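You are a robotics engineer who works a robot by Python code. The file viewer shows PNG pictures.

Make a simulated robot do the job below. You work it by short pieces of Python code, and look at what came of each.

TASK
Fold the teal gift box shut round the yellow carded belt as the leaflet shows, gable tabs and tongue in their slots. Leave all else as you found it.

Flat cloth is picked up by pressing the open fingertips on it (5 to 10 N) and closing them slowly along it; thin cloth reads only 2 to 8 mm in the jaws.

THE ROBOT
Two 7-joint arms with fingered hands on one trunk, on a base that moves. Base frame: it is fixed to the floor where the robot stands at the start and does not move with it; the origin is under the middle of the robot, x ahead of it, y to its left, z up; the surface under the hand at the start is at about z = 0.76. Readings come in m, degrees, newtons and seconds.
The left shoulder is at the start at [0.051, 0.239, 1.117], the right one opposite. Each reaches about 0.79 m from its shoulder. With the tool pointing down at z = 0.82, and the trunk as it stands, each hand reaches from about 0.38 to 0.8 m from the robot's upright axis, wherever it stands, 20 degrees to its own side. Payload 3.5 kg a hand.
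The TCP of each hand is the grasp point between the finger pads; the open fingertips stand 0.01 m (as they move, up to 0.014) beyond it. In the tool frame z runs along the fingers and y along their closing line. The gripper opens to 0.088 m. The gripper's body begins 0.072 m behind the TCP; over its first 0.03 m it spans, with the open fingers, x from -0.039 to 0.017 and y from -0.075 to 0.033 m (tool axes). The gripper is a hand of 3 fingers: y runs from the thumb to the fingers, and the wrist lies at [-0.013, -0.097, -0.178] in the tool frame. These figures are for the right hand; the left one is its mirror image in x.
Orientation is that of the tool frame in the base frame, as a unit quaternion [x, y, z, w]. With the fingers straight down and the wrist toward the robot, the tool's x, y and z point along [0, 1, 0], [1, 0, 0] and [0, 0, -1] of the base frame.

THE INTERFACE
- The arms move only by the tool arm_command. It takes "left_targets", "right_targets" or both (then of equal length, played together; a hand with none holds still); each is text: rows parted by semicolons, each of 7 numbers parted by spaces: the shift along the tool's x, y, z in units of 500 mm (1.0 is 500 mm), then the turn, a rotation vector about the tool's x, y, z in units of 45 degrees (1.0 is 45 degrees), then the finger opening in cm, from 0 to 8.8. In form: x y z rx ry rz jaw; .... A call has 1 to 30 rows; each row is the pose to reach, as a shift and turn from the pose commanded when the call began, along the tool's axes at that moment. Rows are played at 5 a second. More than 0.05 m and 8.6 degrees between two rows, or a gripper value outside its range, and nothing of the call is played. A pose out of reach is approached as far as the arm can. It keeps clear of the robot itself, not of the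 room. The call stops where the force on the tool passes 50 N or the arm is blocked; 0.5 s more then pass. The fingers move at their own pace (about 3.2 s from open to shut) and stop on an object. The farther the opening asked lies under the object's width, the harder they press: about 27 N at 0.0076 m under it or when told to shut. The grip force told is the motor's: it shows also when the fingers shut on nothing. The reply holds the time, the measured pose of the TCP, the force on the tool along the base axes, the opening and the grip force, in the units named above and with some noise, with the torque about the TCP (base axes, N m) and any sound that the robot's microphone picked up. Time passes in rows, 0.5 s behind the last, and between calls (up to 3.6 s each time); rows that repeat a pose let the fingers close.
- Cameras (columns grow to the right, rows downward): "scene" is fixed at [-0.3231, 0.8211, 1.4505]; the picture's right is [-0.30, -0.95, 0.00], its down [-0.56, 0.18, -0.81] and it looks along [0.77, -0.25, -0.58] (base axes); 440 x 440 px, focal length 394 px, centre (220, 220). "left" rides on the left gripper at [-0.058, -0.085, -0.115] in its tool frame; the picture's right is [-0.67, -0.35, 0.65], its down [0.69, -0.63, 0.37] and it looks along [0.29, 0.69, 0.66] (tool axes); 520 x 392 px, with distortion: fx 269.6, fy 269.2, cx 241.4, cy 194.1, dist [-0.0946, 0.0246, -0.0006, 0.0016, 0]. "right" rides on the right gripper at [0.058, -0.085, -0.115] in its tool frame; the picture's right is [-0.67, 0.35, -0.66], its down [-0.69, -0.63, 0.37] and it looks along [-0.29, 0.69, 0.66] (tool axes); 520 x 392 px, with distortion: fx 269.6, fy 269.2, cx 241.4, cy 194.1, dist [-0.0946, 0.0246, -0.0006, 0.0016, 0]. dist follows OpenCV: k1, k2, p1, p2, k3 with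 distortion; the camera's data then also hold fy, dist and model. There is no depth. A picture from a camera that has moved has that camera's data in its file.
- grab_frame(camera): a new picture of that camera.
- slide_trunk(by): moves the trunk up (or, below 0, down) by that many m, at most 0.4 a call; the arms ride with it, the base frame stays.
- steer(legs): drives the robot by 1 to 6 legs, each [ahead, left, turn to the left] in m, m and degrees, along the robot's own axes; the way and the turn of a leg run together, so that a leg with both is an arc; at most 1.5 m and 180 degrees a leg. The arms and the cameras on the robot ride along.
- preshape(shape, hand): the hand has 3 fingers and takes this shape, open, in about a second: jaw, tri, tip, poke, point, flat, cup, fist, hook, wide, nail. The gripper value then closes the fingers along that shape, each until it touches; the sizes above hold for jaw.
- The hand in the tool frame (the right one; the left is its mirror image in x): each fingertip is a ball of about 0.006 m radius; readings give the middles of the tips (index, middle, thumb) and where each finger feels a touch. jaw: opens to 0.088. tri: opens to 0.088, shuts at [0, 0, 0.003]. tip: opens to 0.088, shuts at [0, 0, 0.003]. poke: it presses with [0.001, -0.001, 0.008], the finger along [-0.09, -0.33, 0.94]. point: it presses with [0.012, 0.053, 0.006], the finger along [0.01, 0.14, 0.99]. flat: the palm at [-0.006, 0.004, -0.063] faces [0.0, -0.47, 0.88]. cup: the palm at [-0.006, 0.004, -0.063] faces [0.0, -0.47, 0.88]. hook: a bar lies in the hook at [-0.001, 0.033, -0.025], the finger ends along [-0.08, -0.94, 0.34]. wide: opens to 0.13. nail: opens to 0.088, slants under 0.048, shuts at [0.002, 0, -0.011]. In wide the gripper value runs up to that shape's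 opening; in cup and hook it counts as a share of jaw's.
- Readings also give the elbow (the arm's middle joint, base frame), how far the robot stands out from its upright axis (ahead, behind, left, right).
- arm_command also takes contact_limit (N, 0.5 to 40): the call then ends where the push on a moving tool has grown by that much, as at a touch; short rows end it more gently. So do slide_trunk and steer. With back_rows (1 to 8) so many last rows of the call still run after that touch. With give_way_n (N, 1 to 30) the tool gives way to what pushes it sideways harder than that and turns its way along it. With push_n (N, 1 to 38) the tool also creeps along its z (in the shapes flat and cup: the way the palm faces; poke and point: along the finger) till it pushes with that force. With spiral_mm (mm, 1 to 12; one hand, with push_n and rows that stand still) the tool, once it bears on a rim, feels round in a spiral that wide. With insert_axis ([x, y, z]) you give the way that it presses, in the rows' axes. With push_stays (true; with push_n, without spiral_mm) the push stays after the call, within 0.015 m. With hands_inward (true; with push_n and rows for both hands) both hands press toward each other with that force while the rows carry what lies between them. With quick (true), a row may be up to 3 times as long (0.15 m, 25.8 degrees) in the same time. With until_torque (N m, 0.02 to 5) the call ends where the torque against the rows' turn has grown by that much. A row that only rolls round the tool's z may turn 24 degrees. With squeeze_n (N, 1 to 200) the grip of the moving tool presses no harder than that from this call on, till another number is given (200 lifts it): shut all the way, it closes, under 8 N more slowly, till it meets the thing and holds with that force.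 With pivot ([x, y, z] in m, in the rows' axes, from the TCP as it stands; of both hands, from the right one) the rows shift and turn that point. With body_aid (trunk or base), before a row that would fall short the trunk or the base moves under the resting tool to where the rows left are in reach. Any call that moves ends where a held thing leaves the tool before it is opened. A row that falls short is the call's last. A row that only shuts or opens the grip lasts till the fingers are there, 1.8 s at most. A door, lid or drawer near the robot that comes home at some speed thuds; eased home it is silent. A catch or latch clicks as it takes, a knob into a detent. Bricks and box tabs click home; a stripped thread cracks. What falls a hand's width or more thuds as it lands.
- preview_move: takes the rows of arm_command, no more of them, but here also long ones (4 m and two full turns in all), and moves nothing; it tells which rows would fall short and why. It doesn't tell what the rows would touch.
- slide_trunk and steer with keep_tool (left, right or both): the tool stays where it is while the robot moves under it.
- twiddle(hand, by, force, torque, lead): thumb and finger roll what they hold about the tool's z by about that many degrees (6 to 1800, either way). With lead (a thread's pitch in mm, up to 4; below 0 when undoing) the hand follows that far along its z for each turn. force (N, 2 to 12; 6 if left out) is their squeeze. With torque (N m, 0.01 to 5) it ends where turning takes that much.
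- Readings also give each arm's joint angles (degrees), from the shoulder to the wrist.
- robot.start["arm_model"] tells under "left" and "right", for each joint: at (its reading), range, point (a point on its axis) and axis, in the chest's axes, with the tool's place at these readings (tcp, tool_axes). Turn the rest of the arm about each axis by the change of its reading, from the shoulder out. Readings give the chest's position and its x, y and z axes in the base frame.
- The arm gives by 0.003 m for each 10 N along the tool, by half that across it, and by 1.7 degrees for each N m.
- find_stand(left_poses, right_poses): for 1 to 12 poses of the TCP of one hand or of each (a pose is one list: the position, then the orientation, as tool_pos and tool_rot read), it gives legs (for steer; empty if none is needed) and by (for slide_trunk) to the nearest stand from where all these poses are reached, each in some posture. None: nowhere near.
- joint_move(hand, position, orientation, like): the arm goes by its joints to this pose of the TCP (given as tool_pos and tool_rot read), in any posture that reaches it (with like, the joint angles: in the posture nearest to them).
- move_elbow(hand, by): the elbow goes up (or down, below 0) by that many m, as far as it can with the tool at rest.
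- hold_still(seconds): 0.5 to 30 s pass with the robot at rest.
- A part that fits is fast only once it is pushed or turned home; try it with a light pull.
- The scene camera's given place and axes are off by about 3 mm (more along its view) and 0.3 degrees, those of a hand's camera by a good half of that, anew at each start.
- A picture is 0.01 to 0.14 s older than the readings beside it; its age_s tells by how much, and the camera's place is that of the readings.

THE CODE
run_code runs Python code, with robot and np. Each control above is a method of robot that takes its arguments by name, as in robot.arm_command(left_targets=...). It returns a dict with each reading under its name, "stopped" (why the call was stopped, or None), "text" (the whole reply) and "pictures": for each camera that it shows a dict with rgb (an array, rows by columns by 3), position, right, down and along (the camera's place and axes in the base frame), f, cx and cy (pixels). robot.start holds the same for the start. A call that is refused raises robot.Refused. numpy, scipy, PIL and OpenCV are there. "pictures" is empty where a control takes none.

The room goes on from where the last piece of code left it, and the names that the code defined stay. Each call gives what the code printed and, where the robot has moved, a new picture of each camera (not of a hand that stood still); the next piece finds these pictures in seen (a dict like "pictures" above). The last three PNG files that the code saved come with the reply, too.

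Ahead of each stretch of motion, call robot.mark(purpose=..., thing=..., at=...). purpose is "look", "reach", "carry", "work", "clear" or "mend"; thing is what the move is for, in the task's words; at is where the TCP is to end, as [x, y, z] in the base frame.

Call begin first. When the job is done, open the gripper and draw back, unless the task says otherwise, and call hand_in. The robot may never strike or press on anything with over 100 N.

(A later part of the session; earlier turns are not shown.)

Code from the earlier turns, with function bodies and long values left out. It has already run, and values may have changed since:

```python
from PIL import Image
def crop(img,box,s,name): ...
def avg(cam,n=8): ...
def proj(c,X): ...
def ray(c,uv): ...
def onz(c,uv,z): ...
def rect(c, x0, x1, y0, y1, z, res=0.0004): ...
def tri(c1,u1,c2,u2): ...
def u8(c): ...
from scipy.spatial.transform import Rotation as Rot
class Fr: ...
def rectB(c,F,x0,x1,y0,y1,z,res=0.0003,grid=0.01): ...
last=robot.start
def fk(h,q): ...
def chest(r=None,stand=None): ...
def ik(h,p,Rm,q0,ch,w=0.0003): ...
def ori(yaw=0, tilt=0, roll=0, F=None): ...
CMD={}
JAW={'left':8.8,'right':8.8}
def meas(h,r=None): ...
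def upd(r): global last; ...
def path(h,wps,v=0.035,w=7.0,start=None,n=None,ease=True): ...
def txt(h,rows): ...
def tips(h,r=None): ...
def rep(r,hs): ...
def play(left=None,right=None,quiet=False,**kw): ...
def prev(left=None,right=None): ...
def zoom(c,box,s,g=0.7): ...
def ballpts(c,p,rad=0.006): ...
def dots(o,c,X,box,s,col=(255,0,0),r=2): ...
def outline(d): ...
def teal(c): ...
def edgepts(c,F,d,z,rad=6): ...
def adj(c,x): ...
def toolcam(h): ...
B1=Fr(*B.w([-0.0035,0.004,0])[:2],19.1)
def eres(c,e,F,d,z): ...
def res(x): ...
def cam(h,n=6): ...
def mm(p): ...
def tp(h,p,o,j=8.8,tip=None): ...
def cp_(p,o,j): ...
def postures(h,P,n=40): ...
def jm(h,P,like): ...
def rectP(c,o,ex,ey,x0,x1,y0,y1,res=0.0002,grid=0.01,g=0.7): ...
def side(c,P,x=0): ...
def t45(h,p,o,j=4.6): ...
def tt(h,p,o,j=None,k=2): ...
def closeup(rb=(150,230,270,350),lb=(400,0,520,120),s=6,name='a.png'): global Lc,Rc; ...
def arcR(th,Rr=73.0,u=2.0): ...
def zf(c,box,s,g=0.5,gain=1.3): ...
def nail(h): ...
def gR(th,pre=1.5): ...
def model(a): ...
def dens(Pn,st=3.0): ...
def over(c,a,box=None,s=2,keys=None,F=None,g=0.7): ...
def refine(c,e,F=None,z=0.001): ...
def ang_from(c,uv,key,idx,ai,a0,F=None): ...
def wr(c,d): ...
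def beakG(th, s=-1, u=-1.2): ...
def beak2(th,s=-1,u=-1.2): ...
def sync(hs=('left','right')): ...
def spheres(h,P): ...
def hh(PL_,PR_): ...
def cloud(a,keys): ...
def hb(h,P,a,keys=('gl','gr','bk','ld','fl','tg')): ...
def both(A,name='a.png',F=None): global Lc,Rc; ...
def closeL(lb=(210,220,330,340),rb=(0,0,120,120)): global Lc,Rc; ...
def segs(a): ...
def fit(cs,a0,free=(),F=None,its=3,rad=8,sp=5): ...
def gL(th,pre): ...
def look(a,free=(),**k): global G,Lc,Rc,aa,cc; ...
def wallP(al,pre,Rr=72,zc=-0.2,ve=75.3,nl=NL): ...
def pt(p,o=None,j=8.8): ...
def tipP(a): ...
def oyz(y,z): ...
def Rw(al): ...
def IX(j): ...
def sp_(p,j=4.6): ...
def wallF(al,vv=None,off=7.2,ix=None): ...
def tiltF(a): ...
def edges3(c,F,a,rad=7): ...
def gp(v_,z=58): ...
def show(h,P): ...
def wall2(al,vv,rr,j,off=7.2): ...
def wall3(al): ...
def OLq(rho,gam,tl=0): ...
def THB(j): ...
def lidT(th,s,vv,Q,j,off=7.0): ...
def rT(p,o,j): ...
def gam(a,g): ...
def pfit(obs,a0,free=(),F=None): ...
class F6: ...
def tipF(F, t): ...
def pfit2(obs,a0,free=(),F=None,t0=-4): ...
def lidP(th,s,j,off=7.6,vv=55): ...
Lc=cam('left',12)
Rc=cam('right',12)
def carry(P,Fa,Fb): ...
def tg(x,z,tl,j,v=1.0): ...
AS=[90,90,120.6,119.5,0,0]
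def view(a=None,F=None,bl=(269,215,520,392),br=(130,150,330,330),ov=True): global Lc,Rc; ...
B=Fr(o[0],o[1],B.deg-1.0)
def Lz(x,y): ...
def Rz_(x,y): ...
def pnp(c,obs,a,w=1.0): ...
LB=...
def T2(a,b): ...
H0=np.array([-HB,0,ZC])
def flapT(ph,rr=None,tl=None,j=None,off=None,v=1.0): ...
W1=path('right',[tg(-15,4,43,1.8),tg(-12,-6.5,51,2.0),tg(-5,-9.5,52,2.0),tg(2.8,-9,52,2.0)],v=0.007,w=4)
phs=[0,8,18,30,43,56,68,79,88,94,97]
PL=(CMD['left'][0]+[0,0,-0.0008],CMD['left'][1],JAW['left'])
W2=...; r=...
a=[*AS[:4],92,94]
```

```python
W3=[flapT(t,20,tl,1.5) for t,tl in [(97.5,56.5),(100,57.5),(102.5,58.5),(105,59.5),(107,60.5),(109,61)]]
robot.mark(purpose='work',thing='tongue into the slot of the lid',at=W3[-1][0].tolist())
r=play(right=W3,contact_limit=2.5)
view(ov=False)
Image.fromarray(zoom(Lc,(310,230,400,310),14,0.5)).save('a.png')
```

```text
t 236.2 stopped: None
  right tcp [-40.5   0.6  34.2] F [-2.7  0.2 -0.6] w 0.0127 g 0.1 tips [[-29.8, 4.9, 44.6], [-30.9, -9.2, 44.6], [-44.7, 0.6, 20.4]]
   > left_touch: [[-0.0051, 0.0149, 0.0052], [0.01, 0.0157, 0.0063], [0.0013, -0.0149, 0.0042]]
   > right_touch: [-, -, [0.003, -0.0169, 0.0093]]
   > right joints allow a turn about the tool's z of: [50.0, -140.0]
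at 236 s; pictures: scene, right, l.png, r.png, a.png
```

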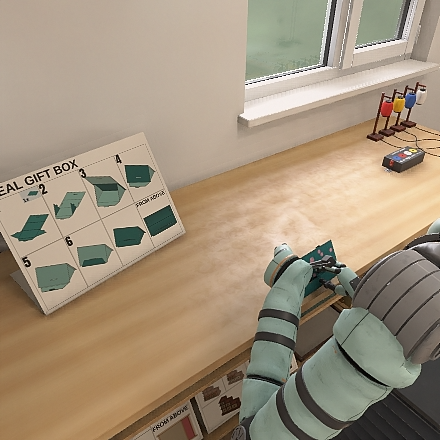

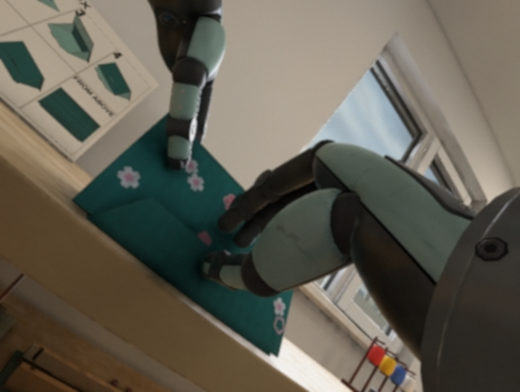

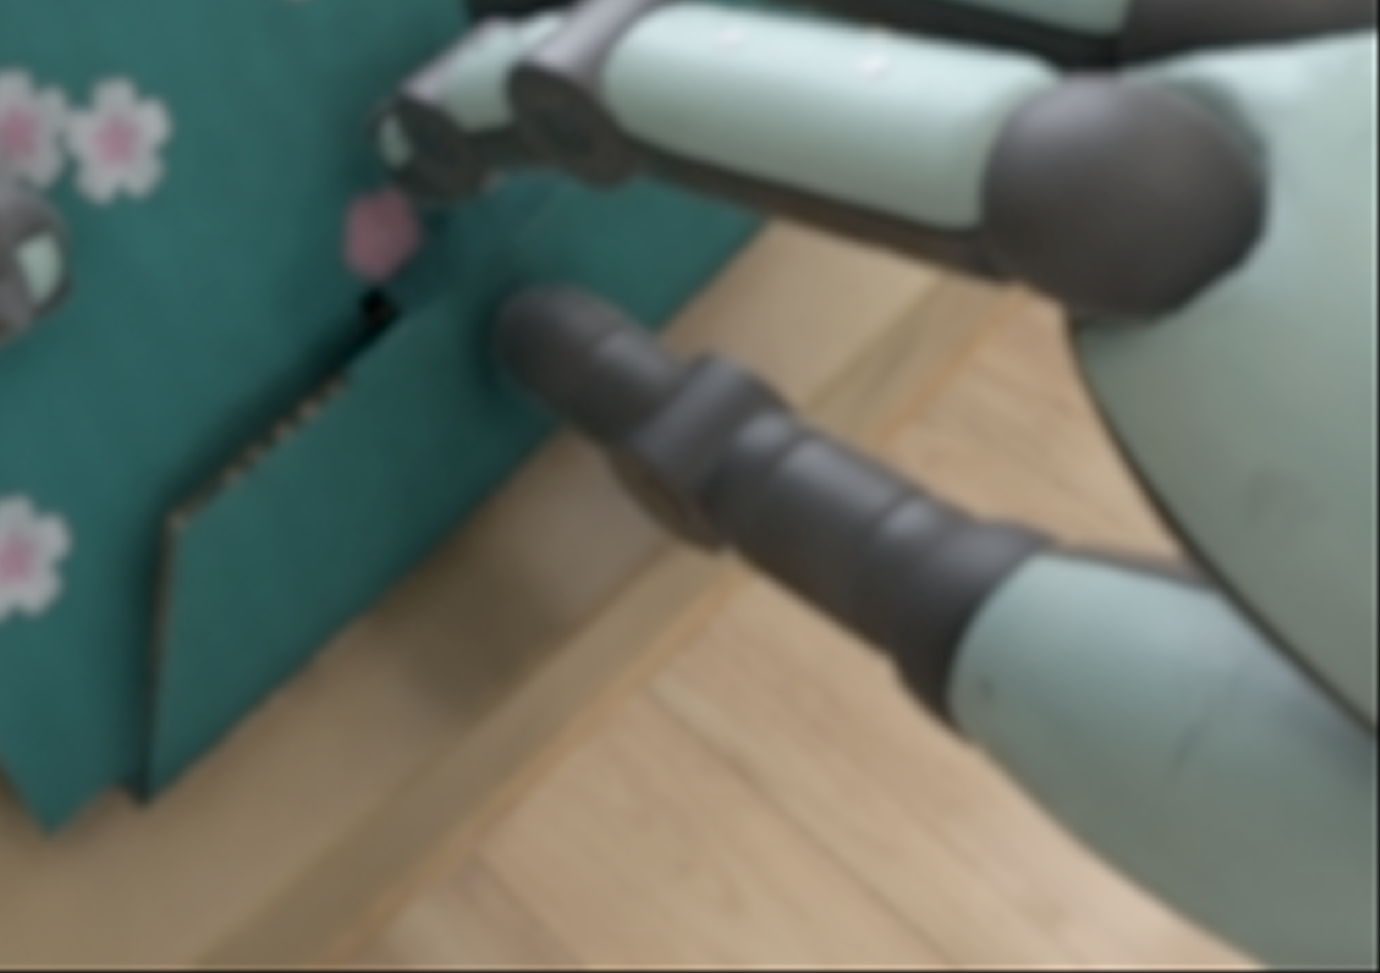

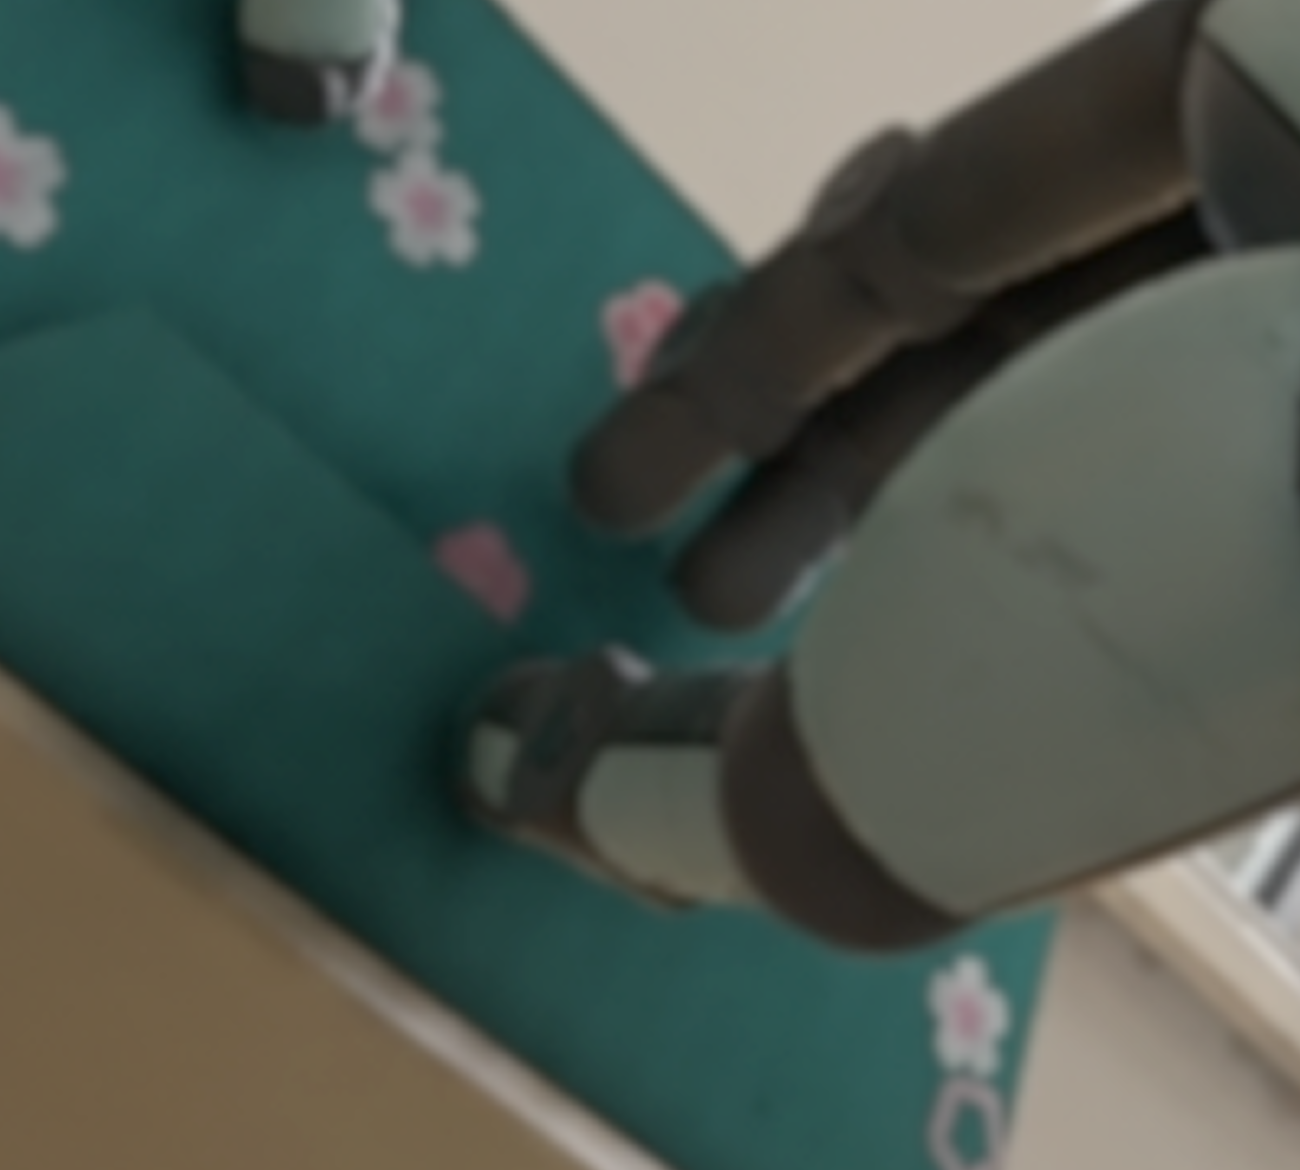

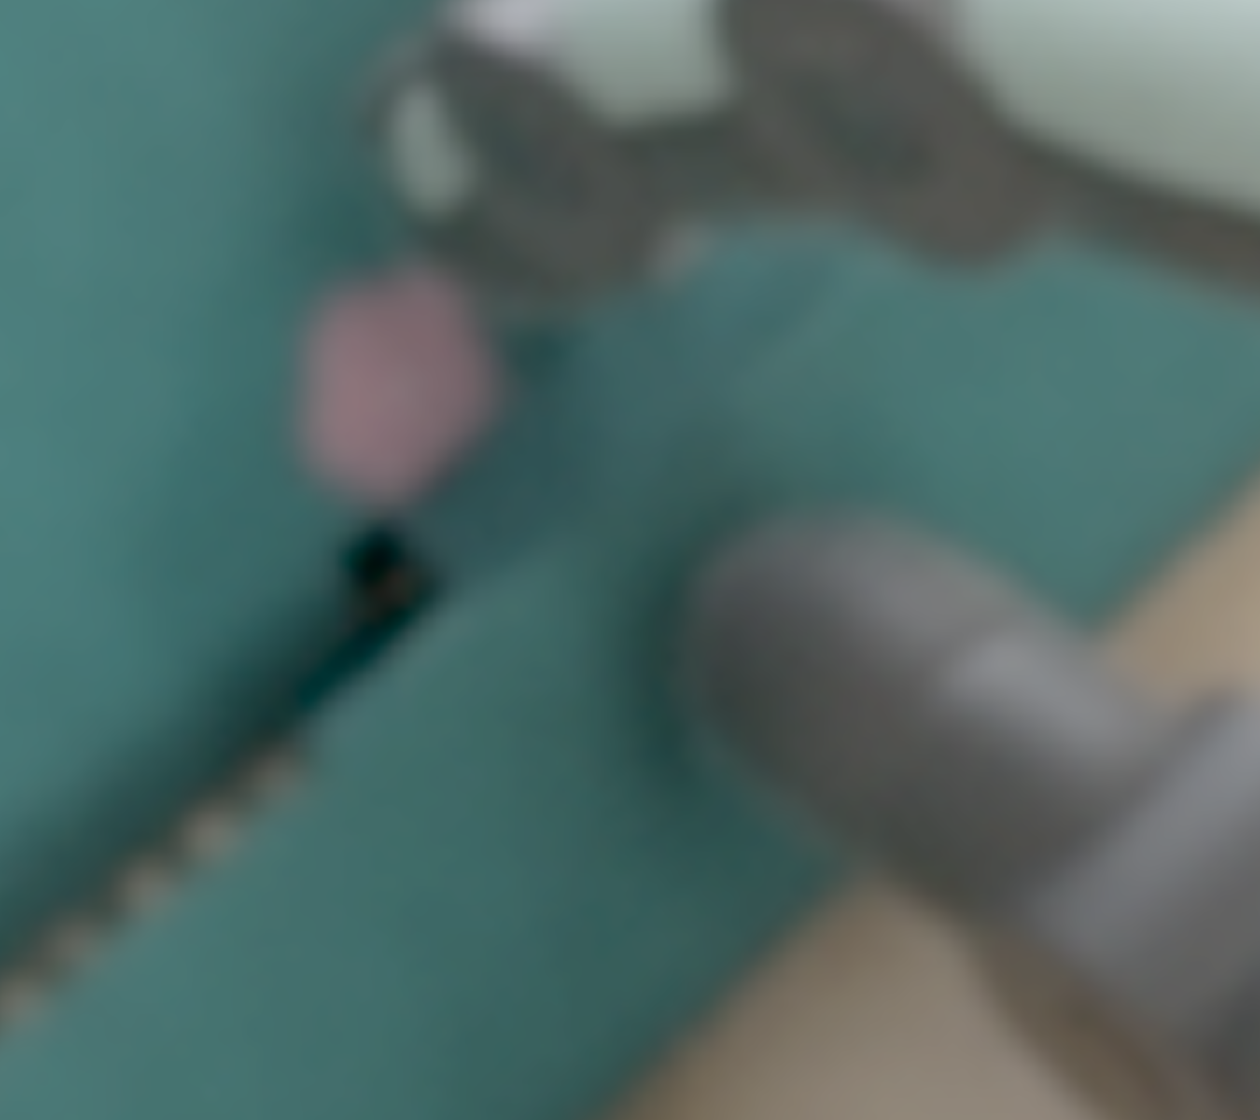

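```python
W4=[flapT(t,20.5,tl,1.5) for t,tl in [(111,62),(113,63),(115,64),(117,65),(119,66),(120.5,66),(122,66)]]
print(robot.preview_move(right_targets=txt('right',W4))['text'].split('\n')[0])
robot.mark(purpose='work',thing='tongue into the slot of the lid',at=W4[-1][0].tolist())
r=play(right=W4,contact_limit=3)
view(ov=False)
Image.fromarray(zoom(Lc,(310,230,400,310),14,0.5)).save('a.png')
```

```text
every row is in reach
t 238.3 stopped: stopped in row 7 (right hand): the force on the tool changed by as much as was asked; the commanded pose now lies on the row's line, as far along as the tool got
  right tcp [-40.8   0.4  35.9] F [-0.   0.9  0.4] w 0.015 g 0.0 tips [[-31.1, 4.9, 47.2], [-32.1, -9.2, 47.2], [-44.6, 1.3, 22.1]]
   > left_touch: [[-0.005, 0.0143, 0.0051], [0.0084, 0.0151, 0.0052], [0.0012, -0.014, 0.0043]]
   > right_touch: [-, -, [0.0028, -0.0161, 0.0095]]
   > right joints allow a turn about the tool's z of: [40.0, -150.0]
   > heard: click
   > stopped in row 7 (right hand): the force on the tool changed by as much as was asked; the commanded pose now lies on the row's line, as far along as the tool got
at 238 s; pictures: scene, right, l.png, r.png, a.png
```

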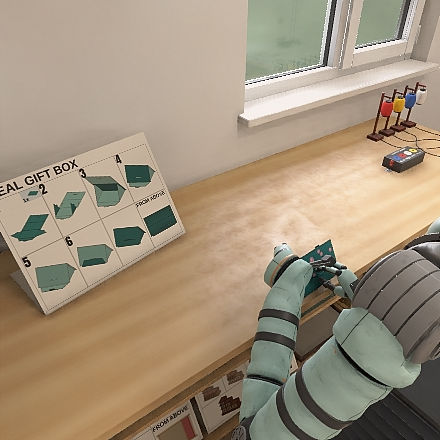

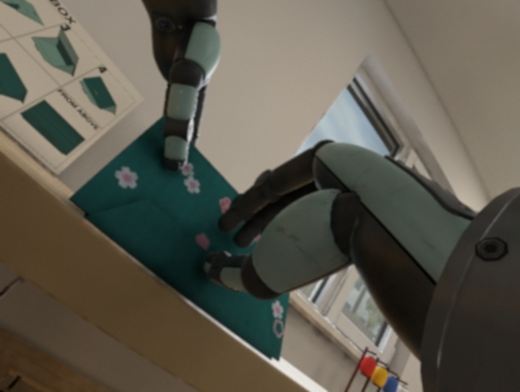

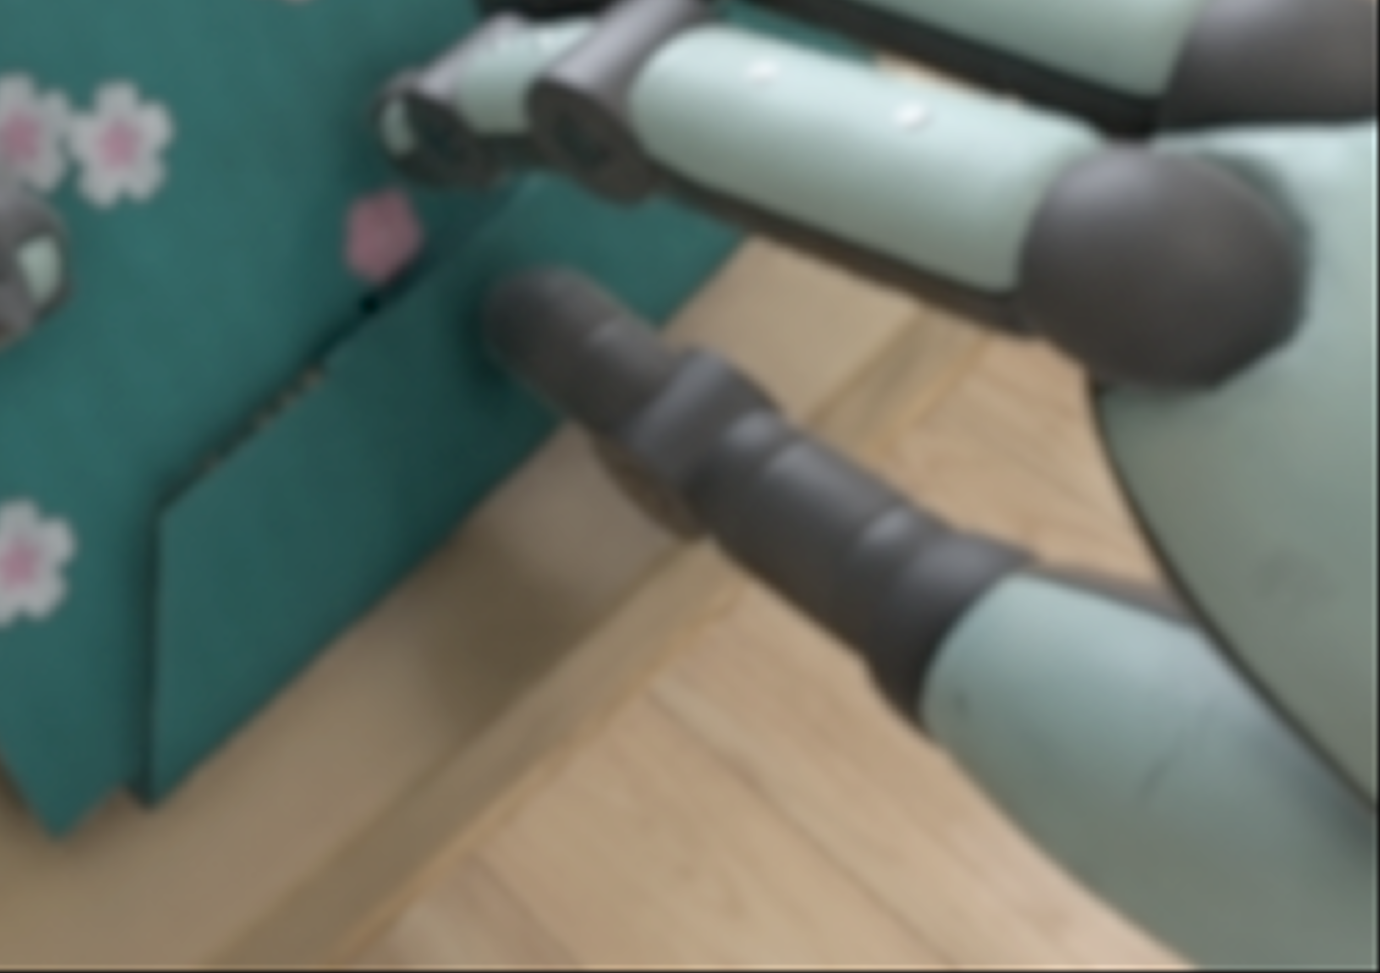

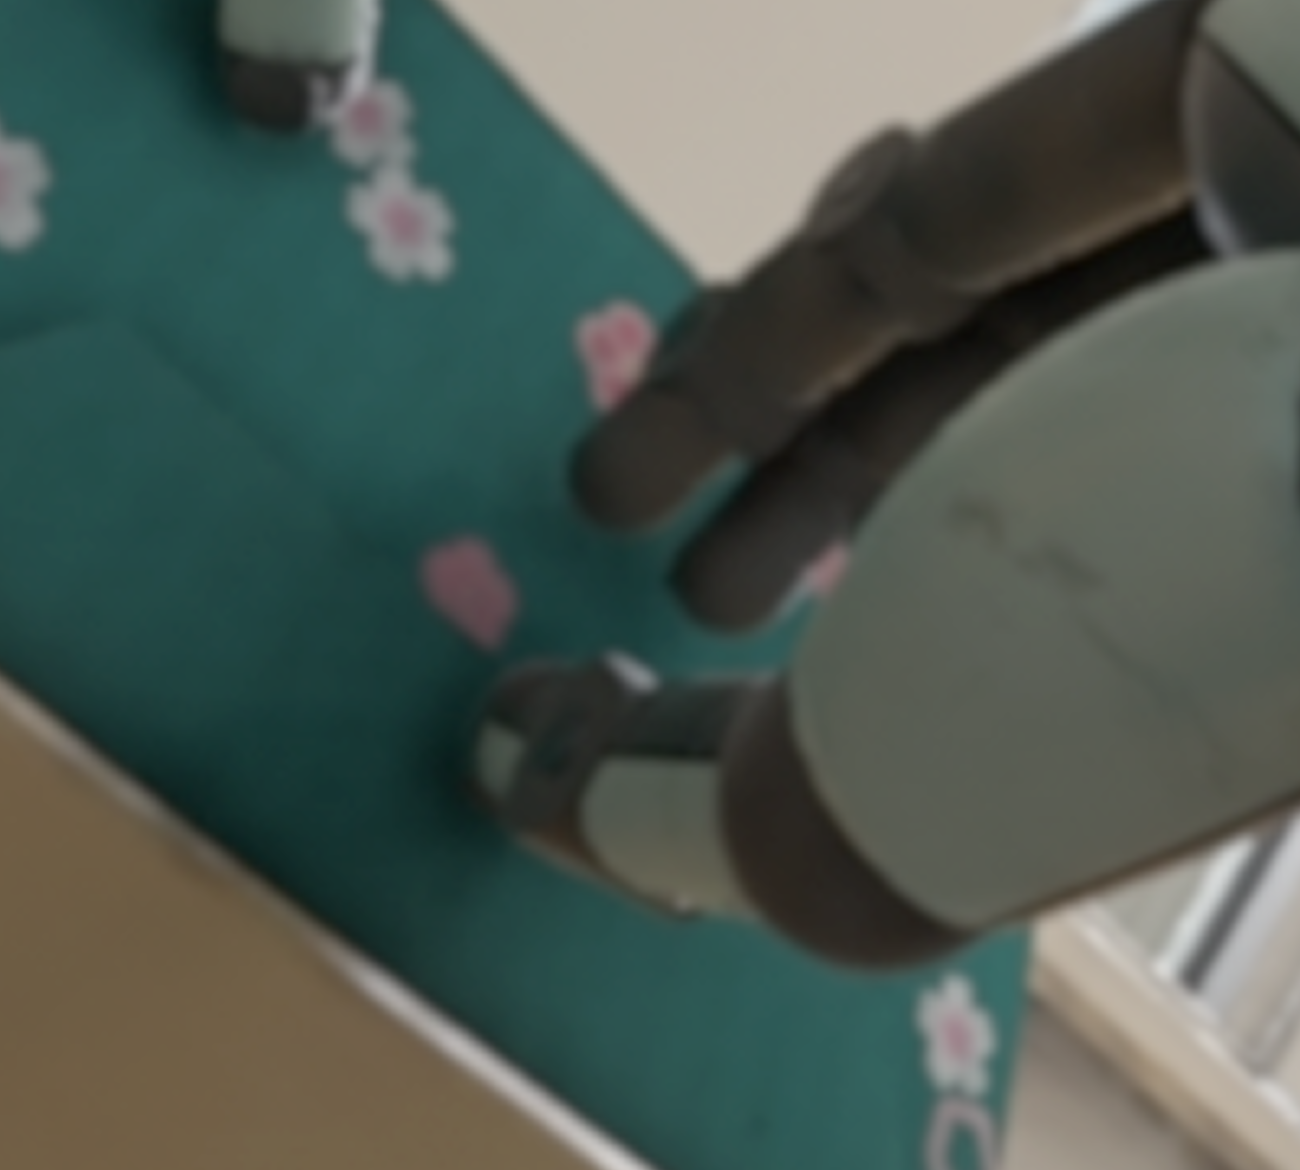

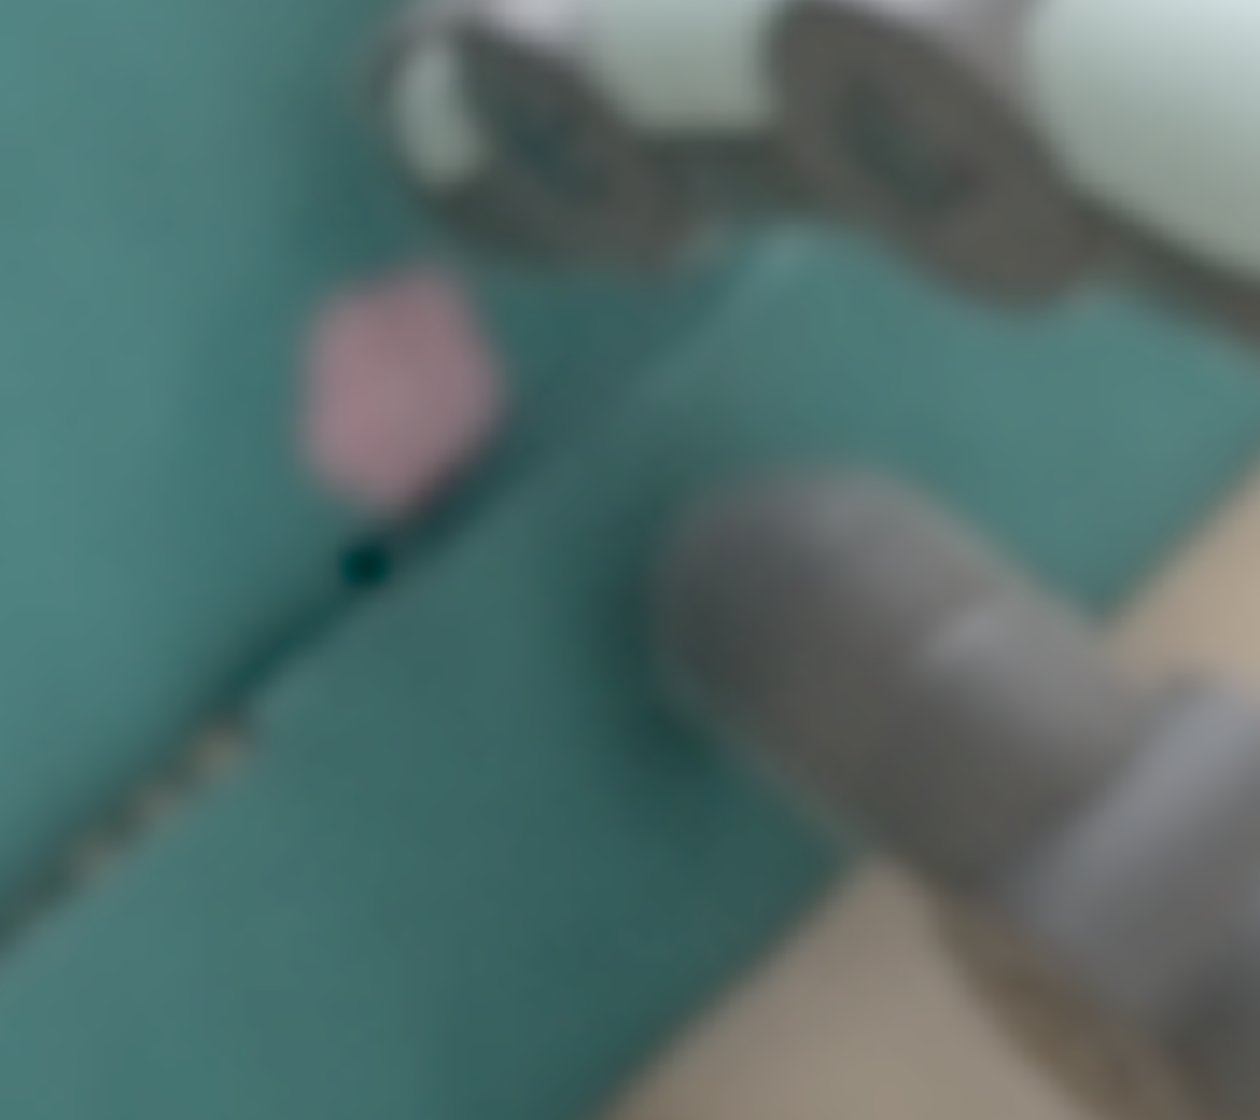

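```python
for k,v_ in list(globals().items()):
    if type(v_).__name__=='Fr': print(k,v_.w(np.zeros(3)).round(3),round(v_.deg,1))
s0=robot.start['pictures']['scene']
Image.fromarray(over(s0,[0]*6,(170,170,370,330),6)).save('a.png')
```

```text
B [0.294 0.399 0.76 ] 17.8
W0 [0.   0.   0.76] 0
WS [-0.084  0.281  0.76 ] 19.2
B1 [0.374 0.445 0.76 ] 19.1
G [0.321 0.407 0.76 ] 18.6
F0 [0.36 0.42 0.76] 11.0
GF [0.349 0.41  0.76 ] 10.2
G0 [0.318 0.406 0.76 ] 16.8
B2 [0.293 0.399 0.76 ] 18.8
at 238 s; pictures: a.png
```

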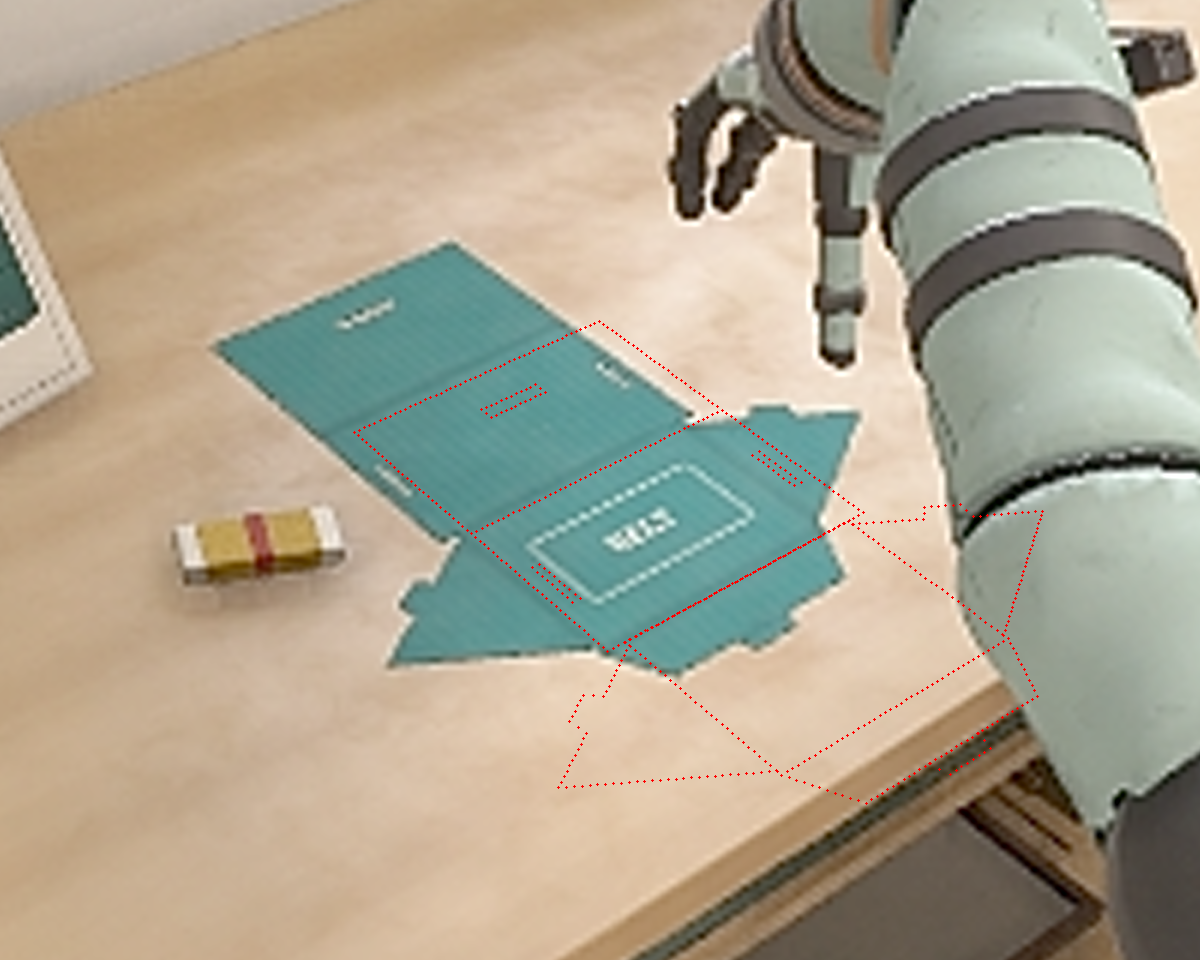

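```python
o=B.w([0.003,0,0]); Bn=Fr(o[0],o[1],B.deg+3.0)
P1=(CMD['left'][0]+[0,0,0.0028],CMD['left'][1],JAW['left'])
P2=carry(P1,Bn,B1)
WL=path('left',[P1],n=2,ease=False)+path('left',[P2],start=P1,v=0.009)
p,Q=CMD['right']
WR=path('right',[(p+B.R@np.array([-12,0,5])/1000,Q,1.5),cp_((-72,-12,70),(0,48,0),6.0)],v=0.008,w=3)
prev(left=WL,right=WR)
print(min(hh(WL[i],WR[min(i,len(WR)-1)])[0] for i in range(len(WL))),[hb('right',P,[*AS[:4],118,94],keys=('ld',))['ld'][0] for P in WR])
robot.mark(purpose='carry',thing='shut teal gift box',at=P2[0].tolist())
r=play(left=WL,right=WR)
B=B1; AF=[90,90,120.6,119.5,118,94]
both(AF)
```

```text
every row is in reach
left fingertips at the last pose, as now bent (base frame): [[0.372, 0.488, 0.826], [0.373, 0.5, 0.819], [0.337, 0.489, 0.819]]
right fingertips at the last pose, as now bent (base frame): [[0.24, 0.375, 0.838], [0.243, 0.361, 0.838], [0.222, 0.364, 0.818]]
39 [8, 15, 21, 26, 30, 34, 37, 39, 41, 41]
t 241.6 stopped: None
  left tcp [85.7 69.4 62.9] F [-1.1  0.1  1.2] w 0.0227 g 5.3 tips [[97.8, 61.5, 66.8], [104.2, 71.3, 58.9], [70.4, 71.2, 59.2]]
  right tcp [-71.7 -11.9  69.3] F [-1.   0.3 -0.1] w 0.0631 g 0.0 tips [[-45.0, -7.1, 93.7], [-45.4, -21.2, 94.1], [-94.0, -12.6, 40.8]]
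   > left_touch: [[-0.005, 0.011, 0.0035], [0.0102, 0.0131, 0.0043], [0.0012, -0.0124, 0.0033]]
   > left joints allow a turn about the tool's z of: [20.0, -80.0]
   > right joints allow a turn about the tool's z of: [60.0, -150.0]
at 242 s; pictures: scene, right, left, l.png, r.png
```

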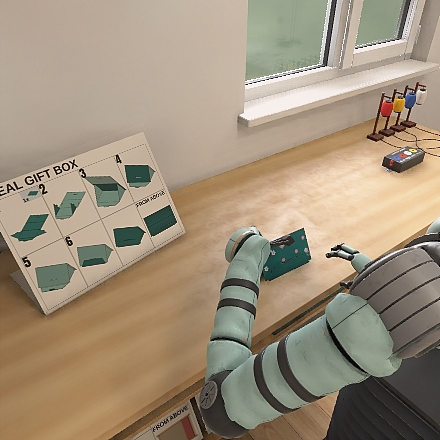

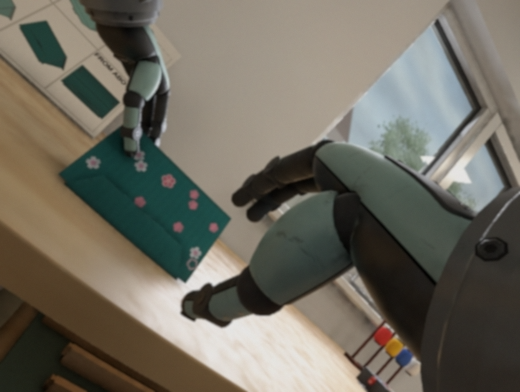

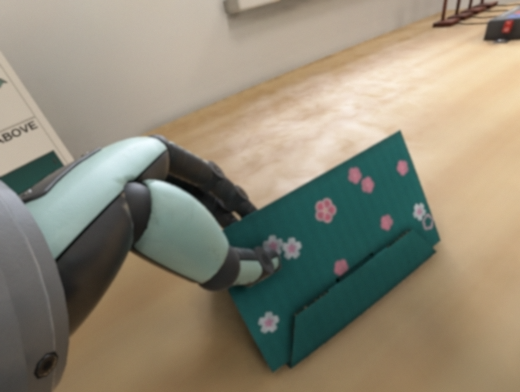

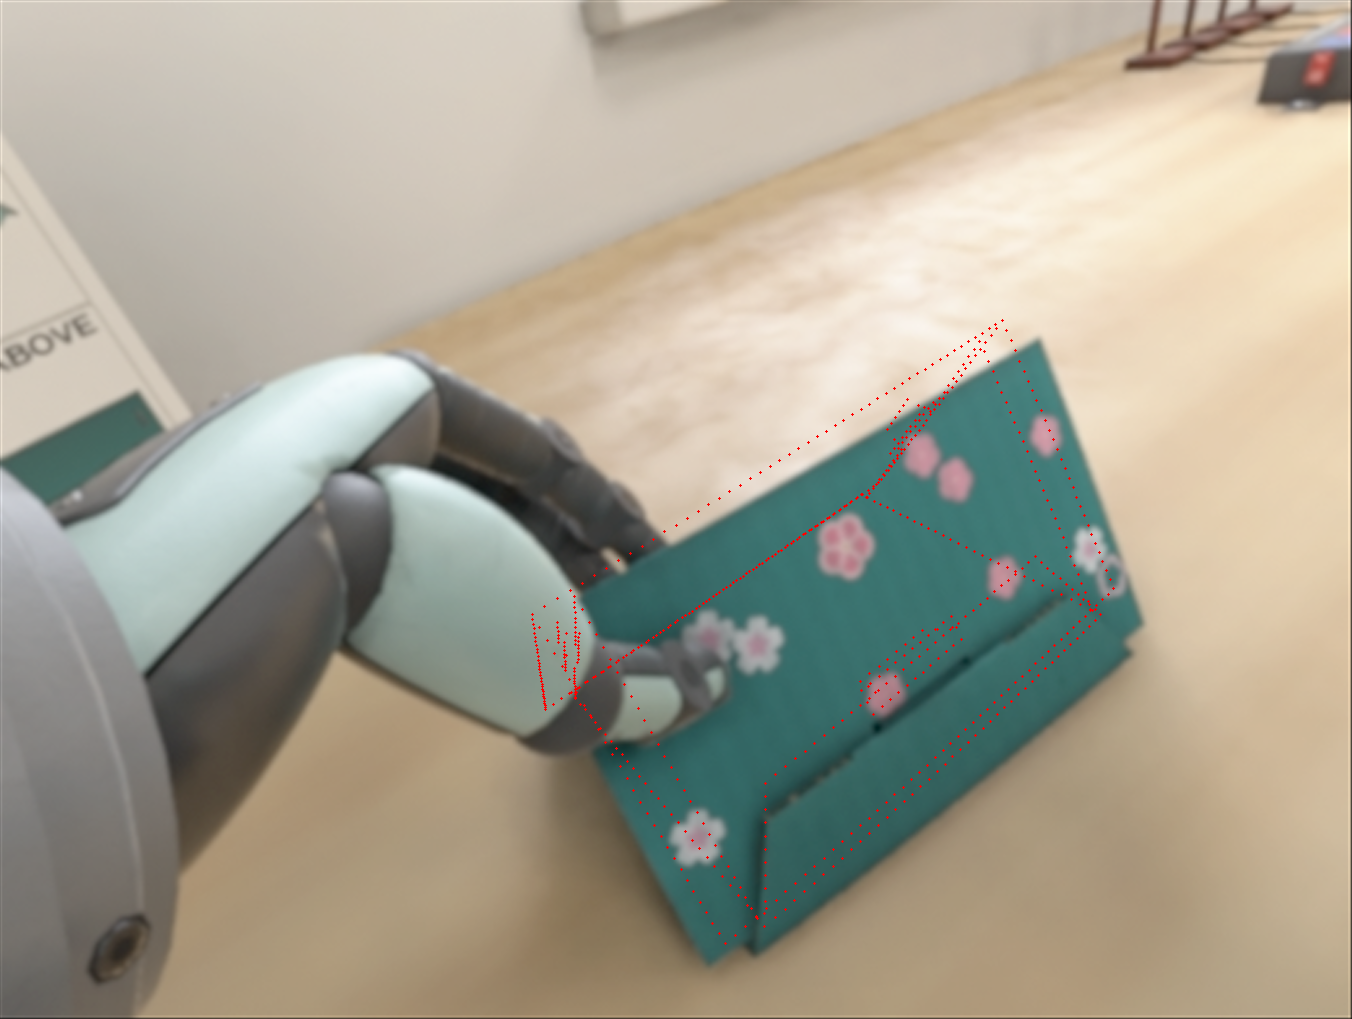

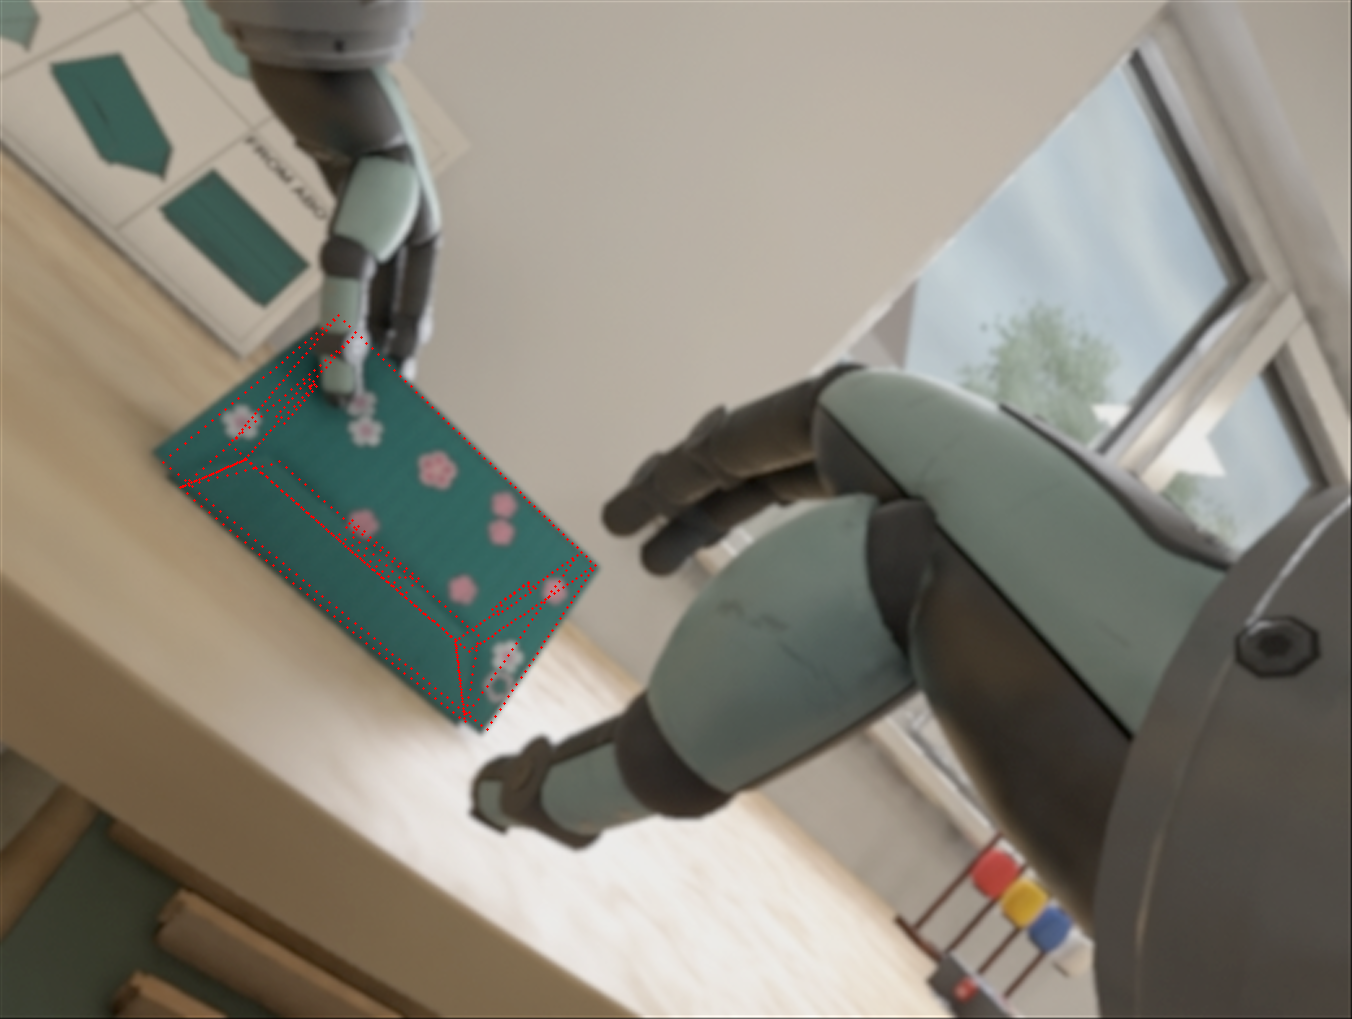

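```python
p,Q=CMD['left']
WL=[(p,Q,3.2),(p+[0,0,0.0005],Q,4.0),(p+[0,0,0.002],Q,4.6)]
PF=(p+B.R@np.array([5,25,125])/1000,Rot.from_rotvec(B.R@np.array([0,np.radians(8),0])).as_matrix()@Q,8.8)
WL+=path('left',[(p+B.R@np.array([0,3,30])/1000,Q,6.0),PF],start=WL[-1],v=0.015)
WR=path('right',[cp_((-165,-45,110),(0,45,0),8.8)],v=0.008)
prev(left=WL,right=WR)
robot.mark(purpose='clear',thing='shut teal gift box',at=PF[0].tolist())
r=play(left=WL,right=WR)
Lc=cam('left',12); Rc=cam('right',12)
Image.fromarray(zoom(Lc,(0,0,520,392),2.6,0.7)).save('l.png'); Image.fromarray(zoom(Rc,(0,60,300,360),4.3,0.7)).save('r.png')
Image.fromarray(zoom(avg('scene',8),(220,190,360,310),9,0.7)).save('a.png')
```

```text
every row is in reach
left fingertips at the last pose, as now bent (base frame): [[0.365, 0.514, 0.95], [0.366, 0.525, 0.941], [0.334, 0.514, 0.946]]
right fingertips at the last pose, as now bent (base frame): [[0.259, 0.363, 0.893], [0.263, 0.349, 0.893], [0.211, 0.34, 0.842]]
t 245.0 stopped: None
  left tcp [  1.2  76.2 187.2] F [-0.9 -0.3  0.5] w 0.0823 g 0.1 tips [[44.0, 59.3, 189.0], [50.8, 69.1, 180.1], [-48.0, 87.8, 184.2]]
  right tcp [-164.3  -44.   109.9] F [0.1 0.5 0.3] w 0.0857 g 0.0 tips [[-127.3, -38.3, 142.4], [-125.7, -54.5, 142.5], [-198.1, -43.6, 73.9]]
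   > left joints allow a turn about the tool's z of: [120.0, -120.0]
   > right joints allow a turn about the tool's z of: [20.0, -20.0]
at 245 s; pictures: scene, right, left, l.png, r.png, a.png
```

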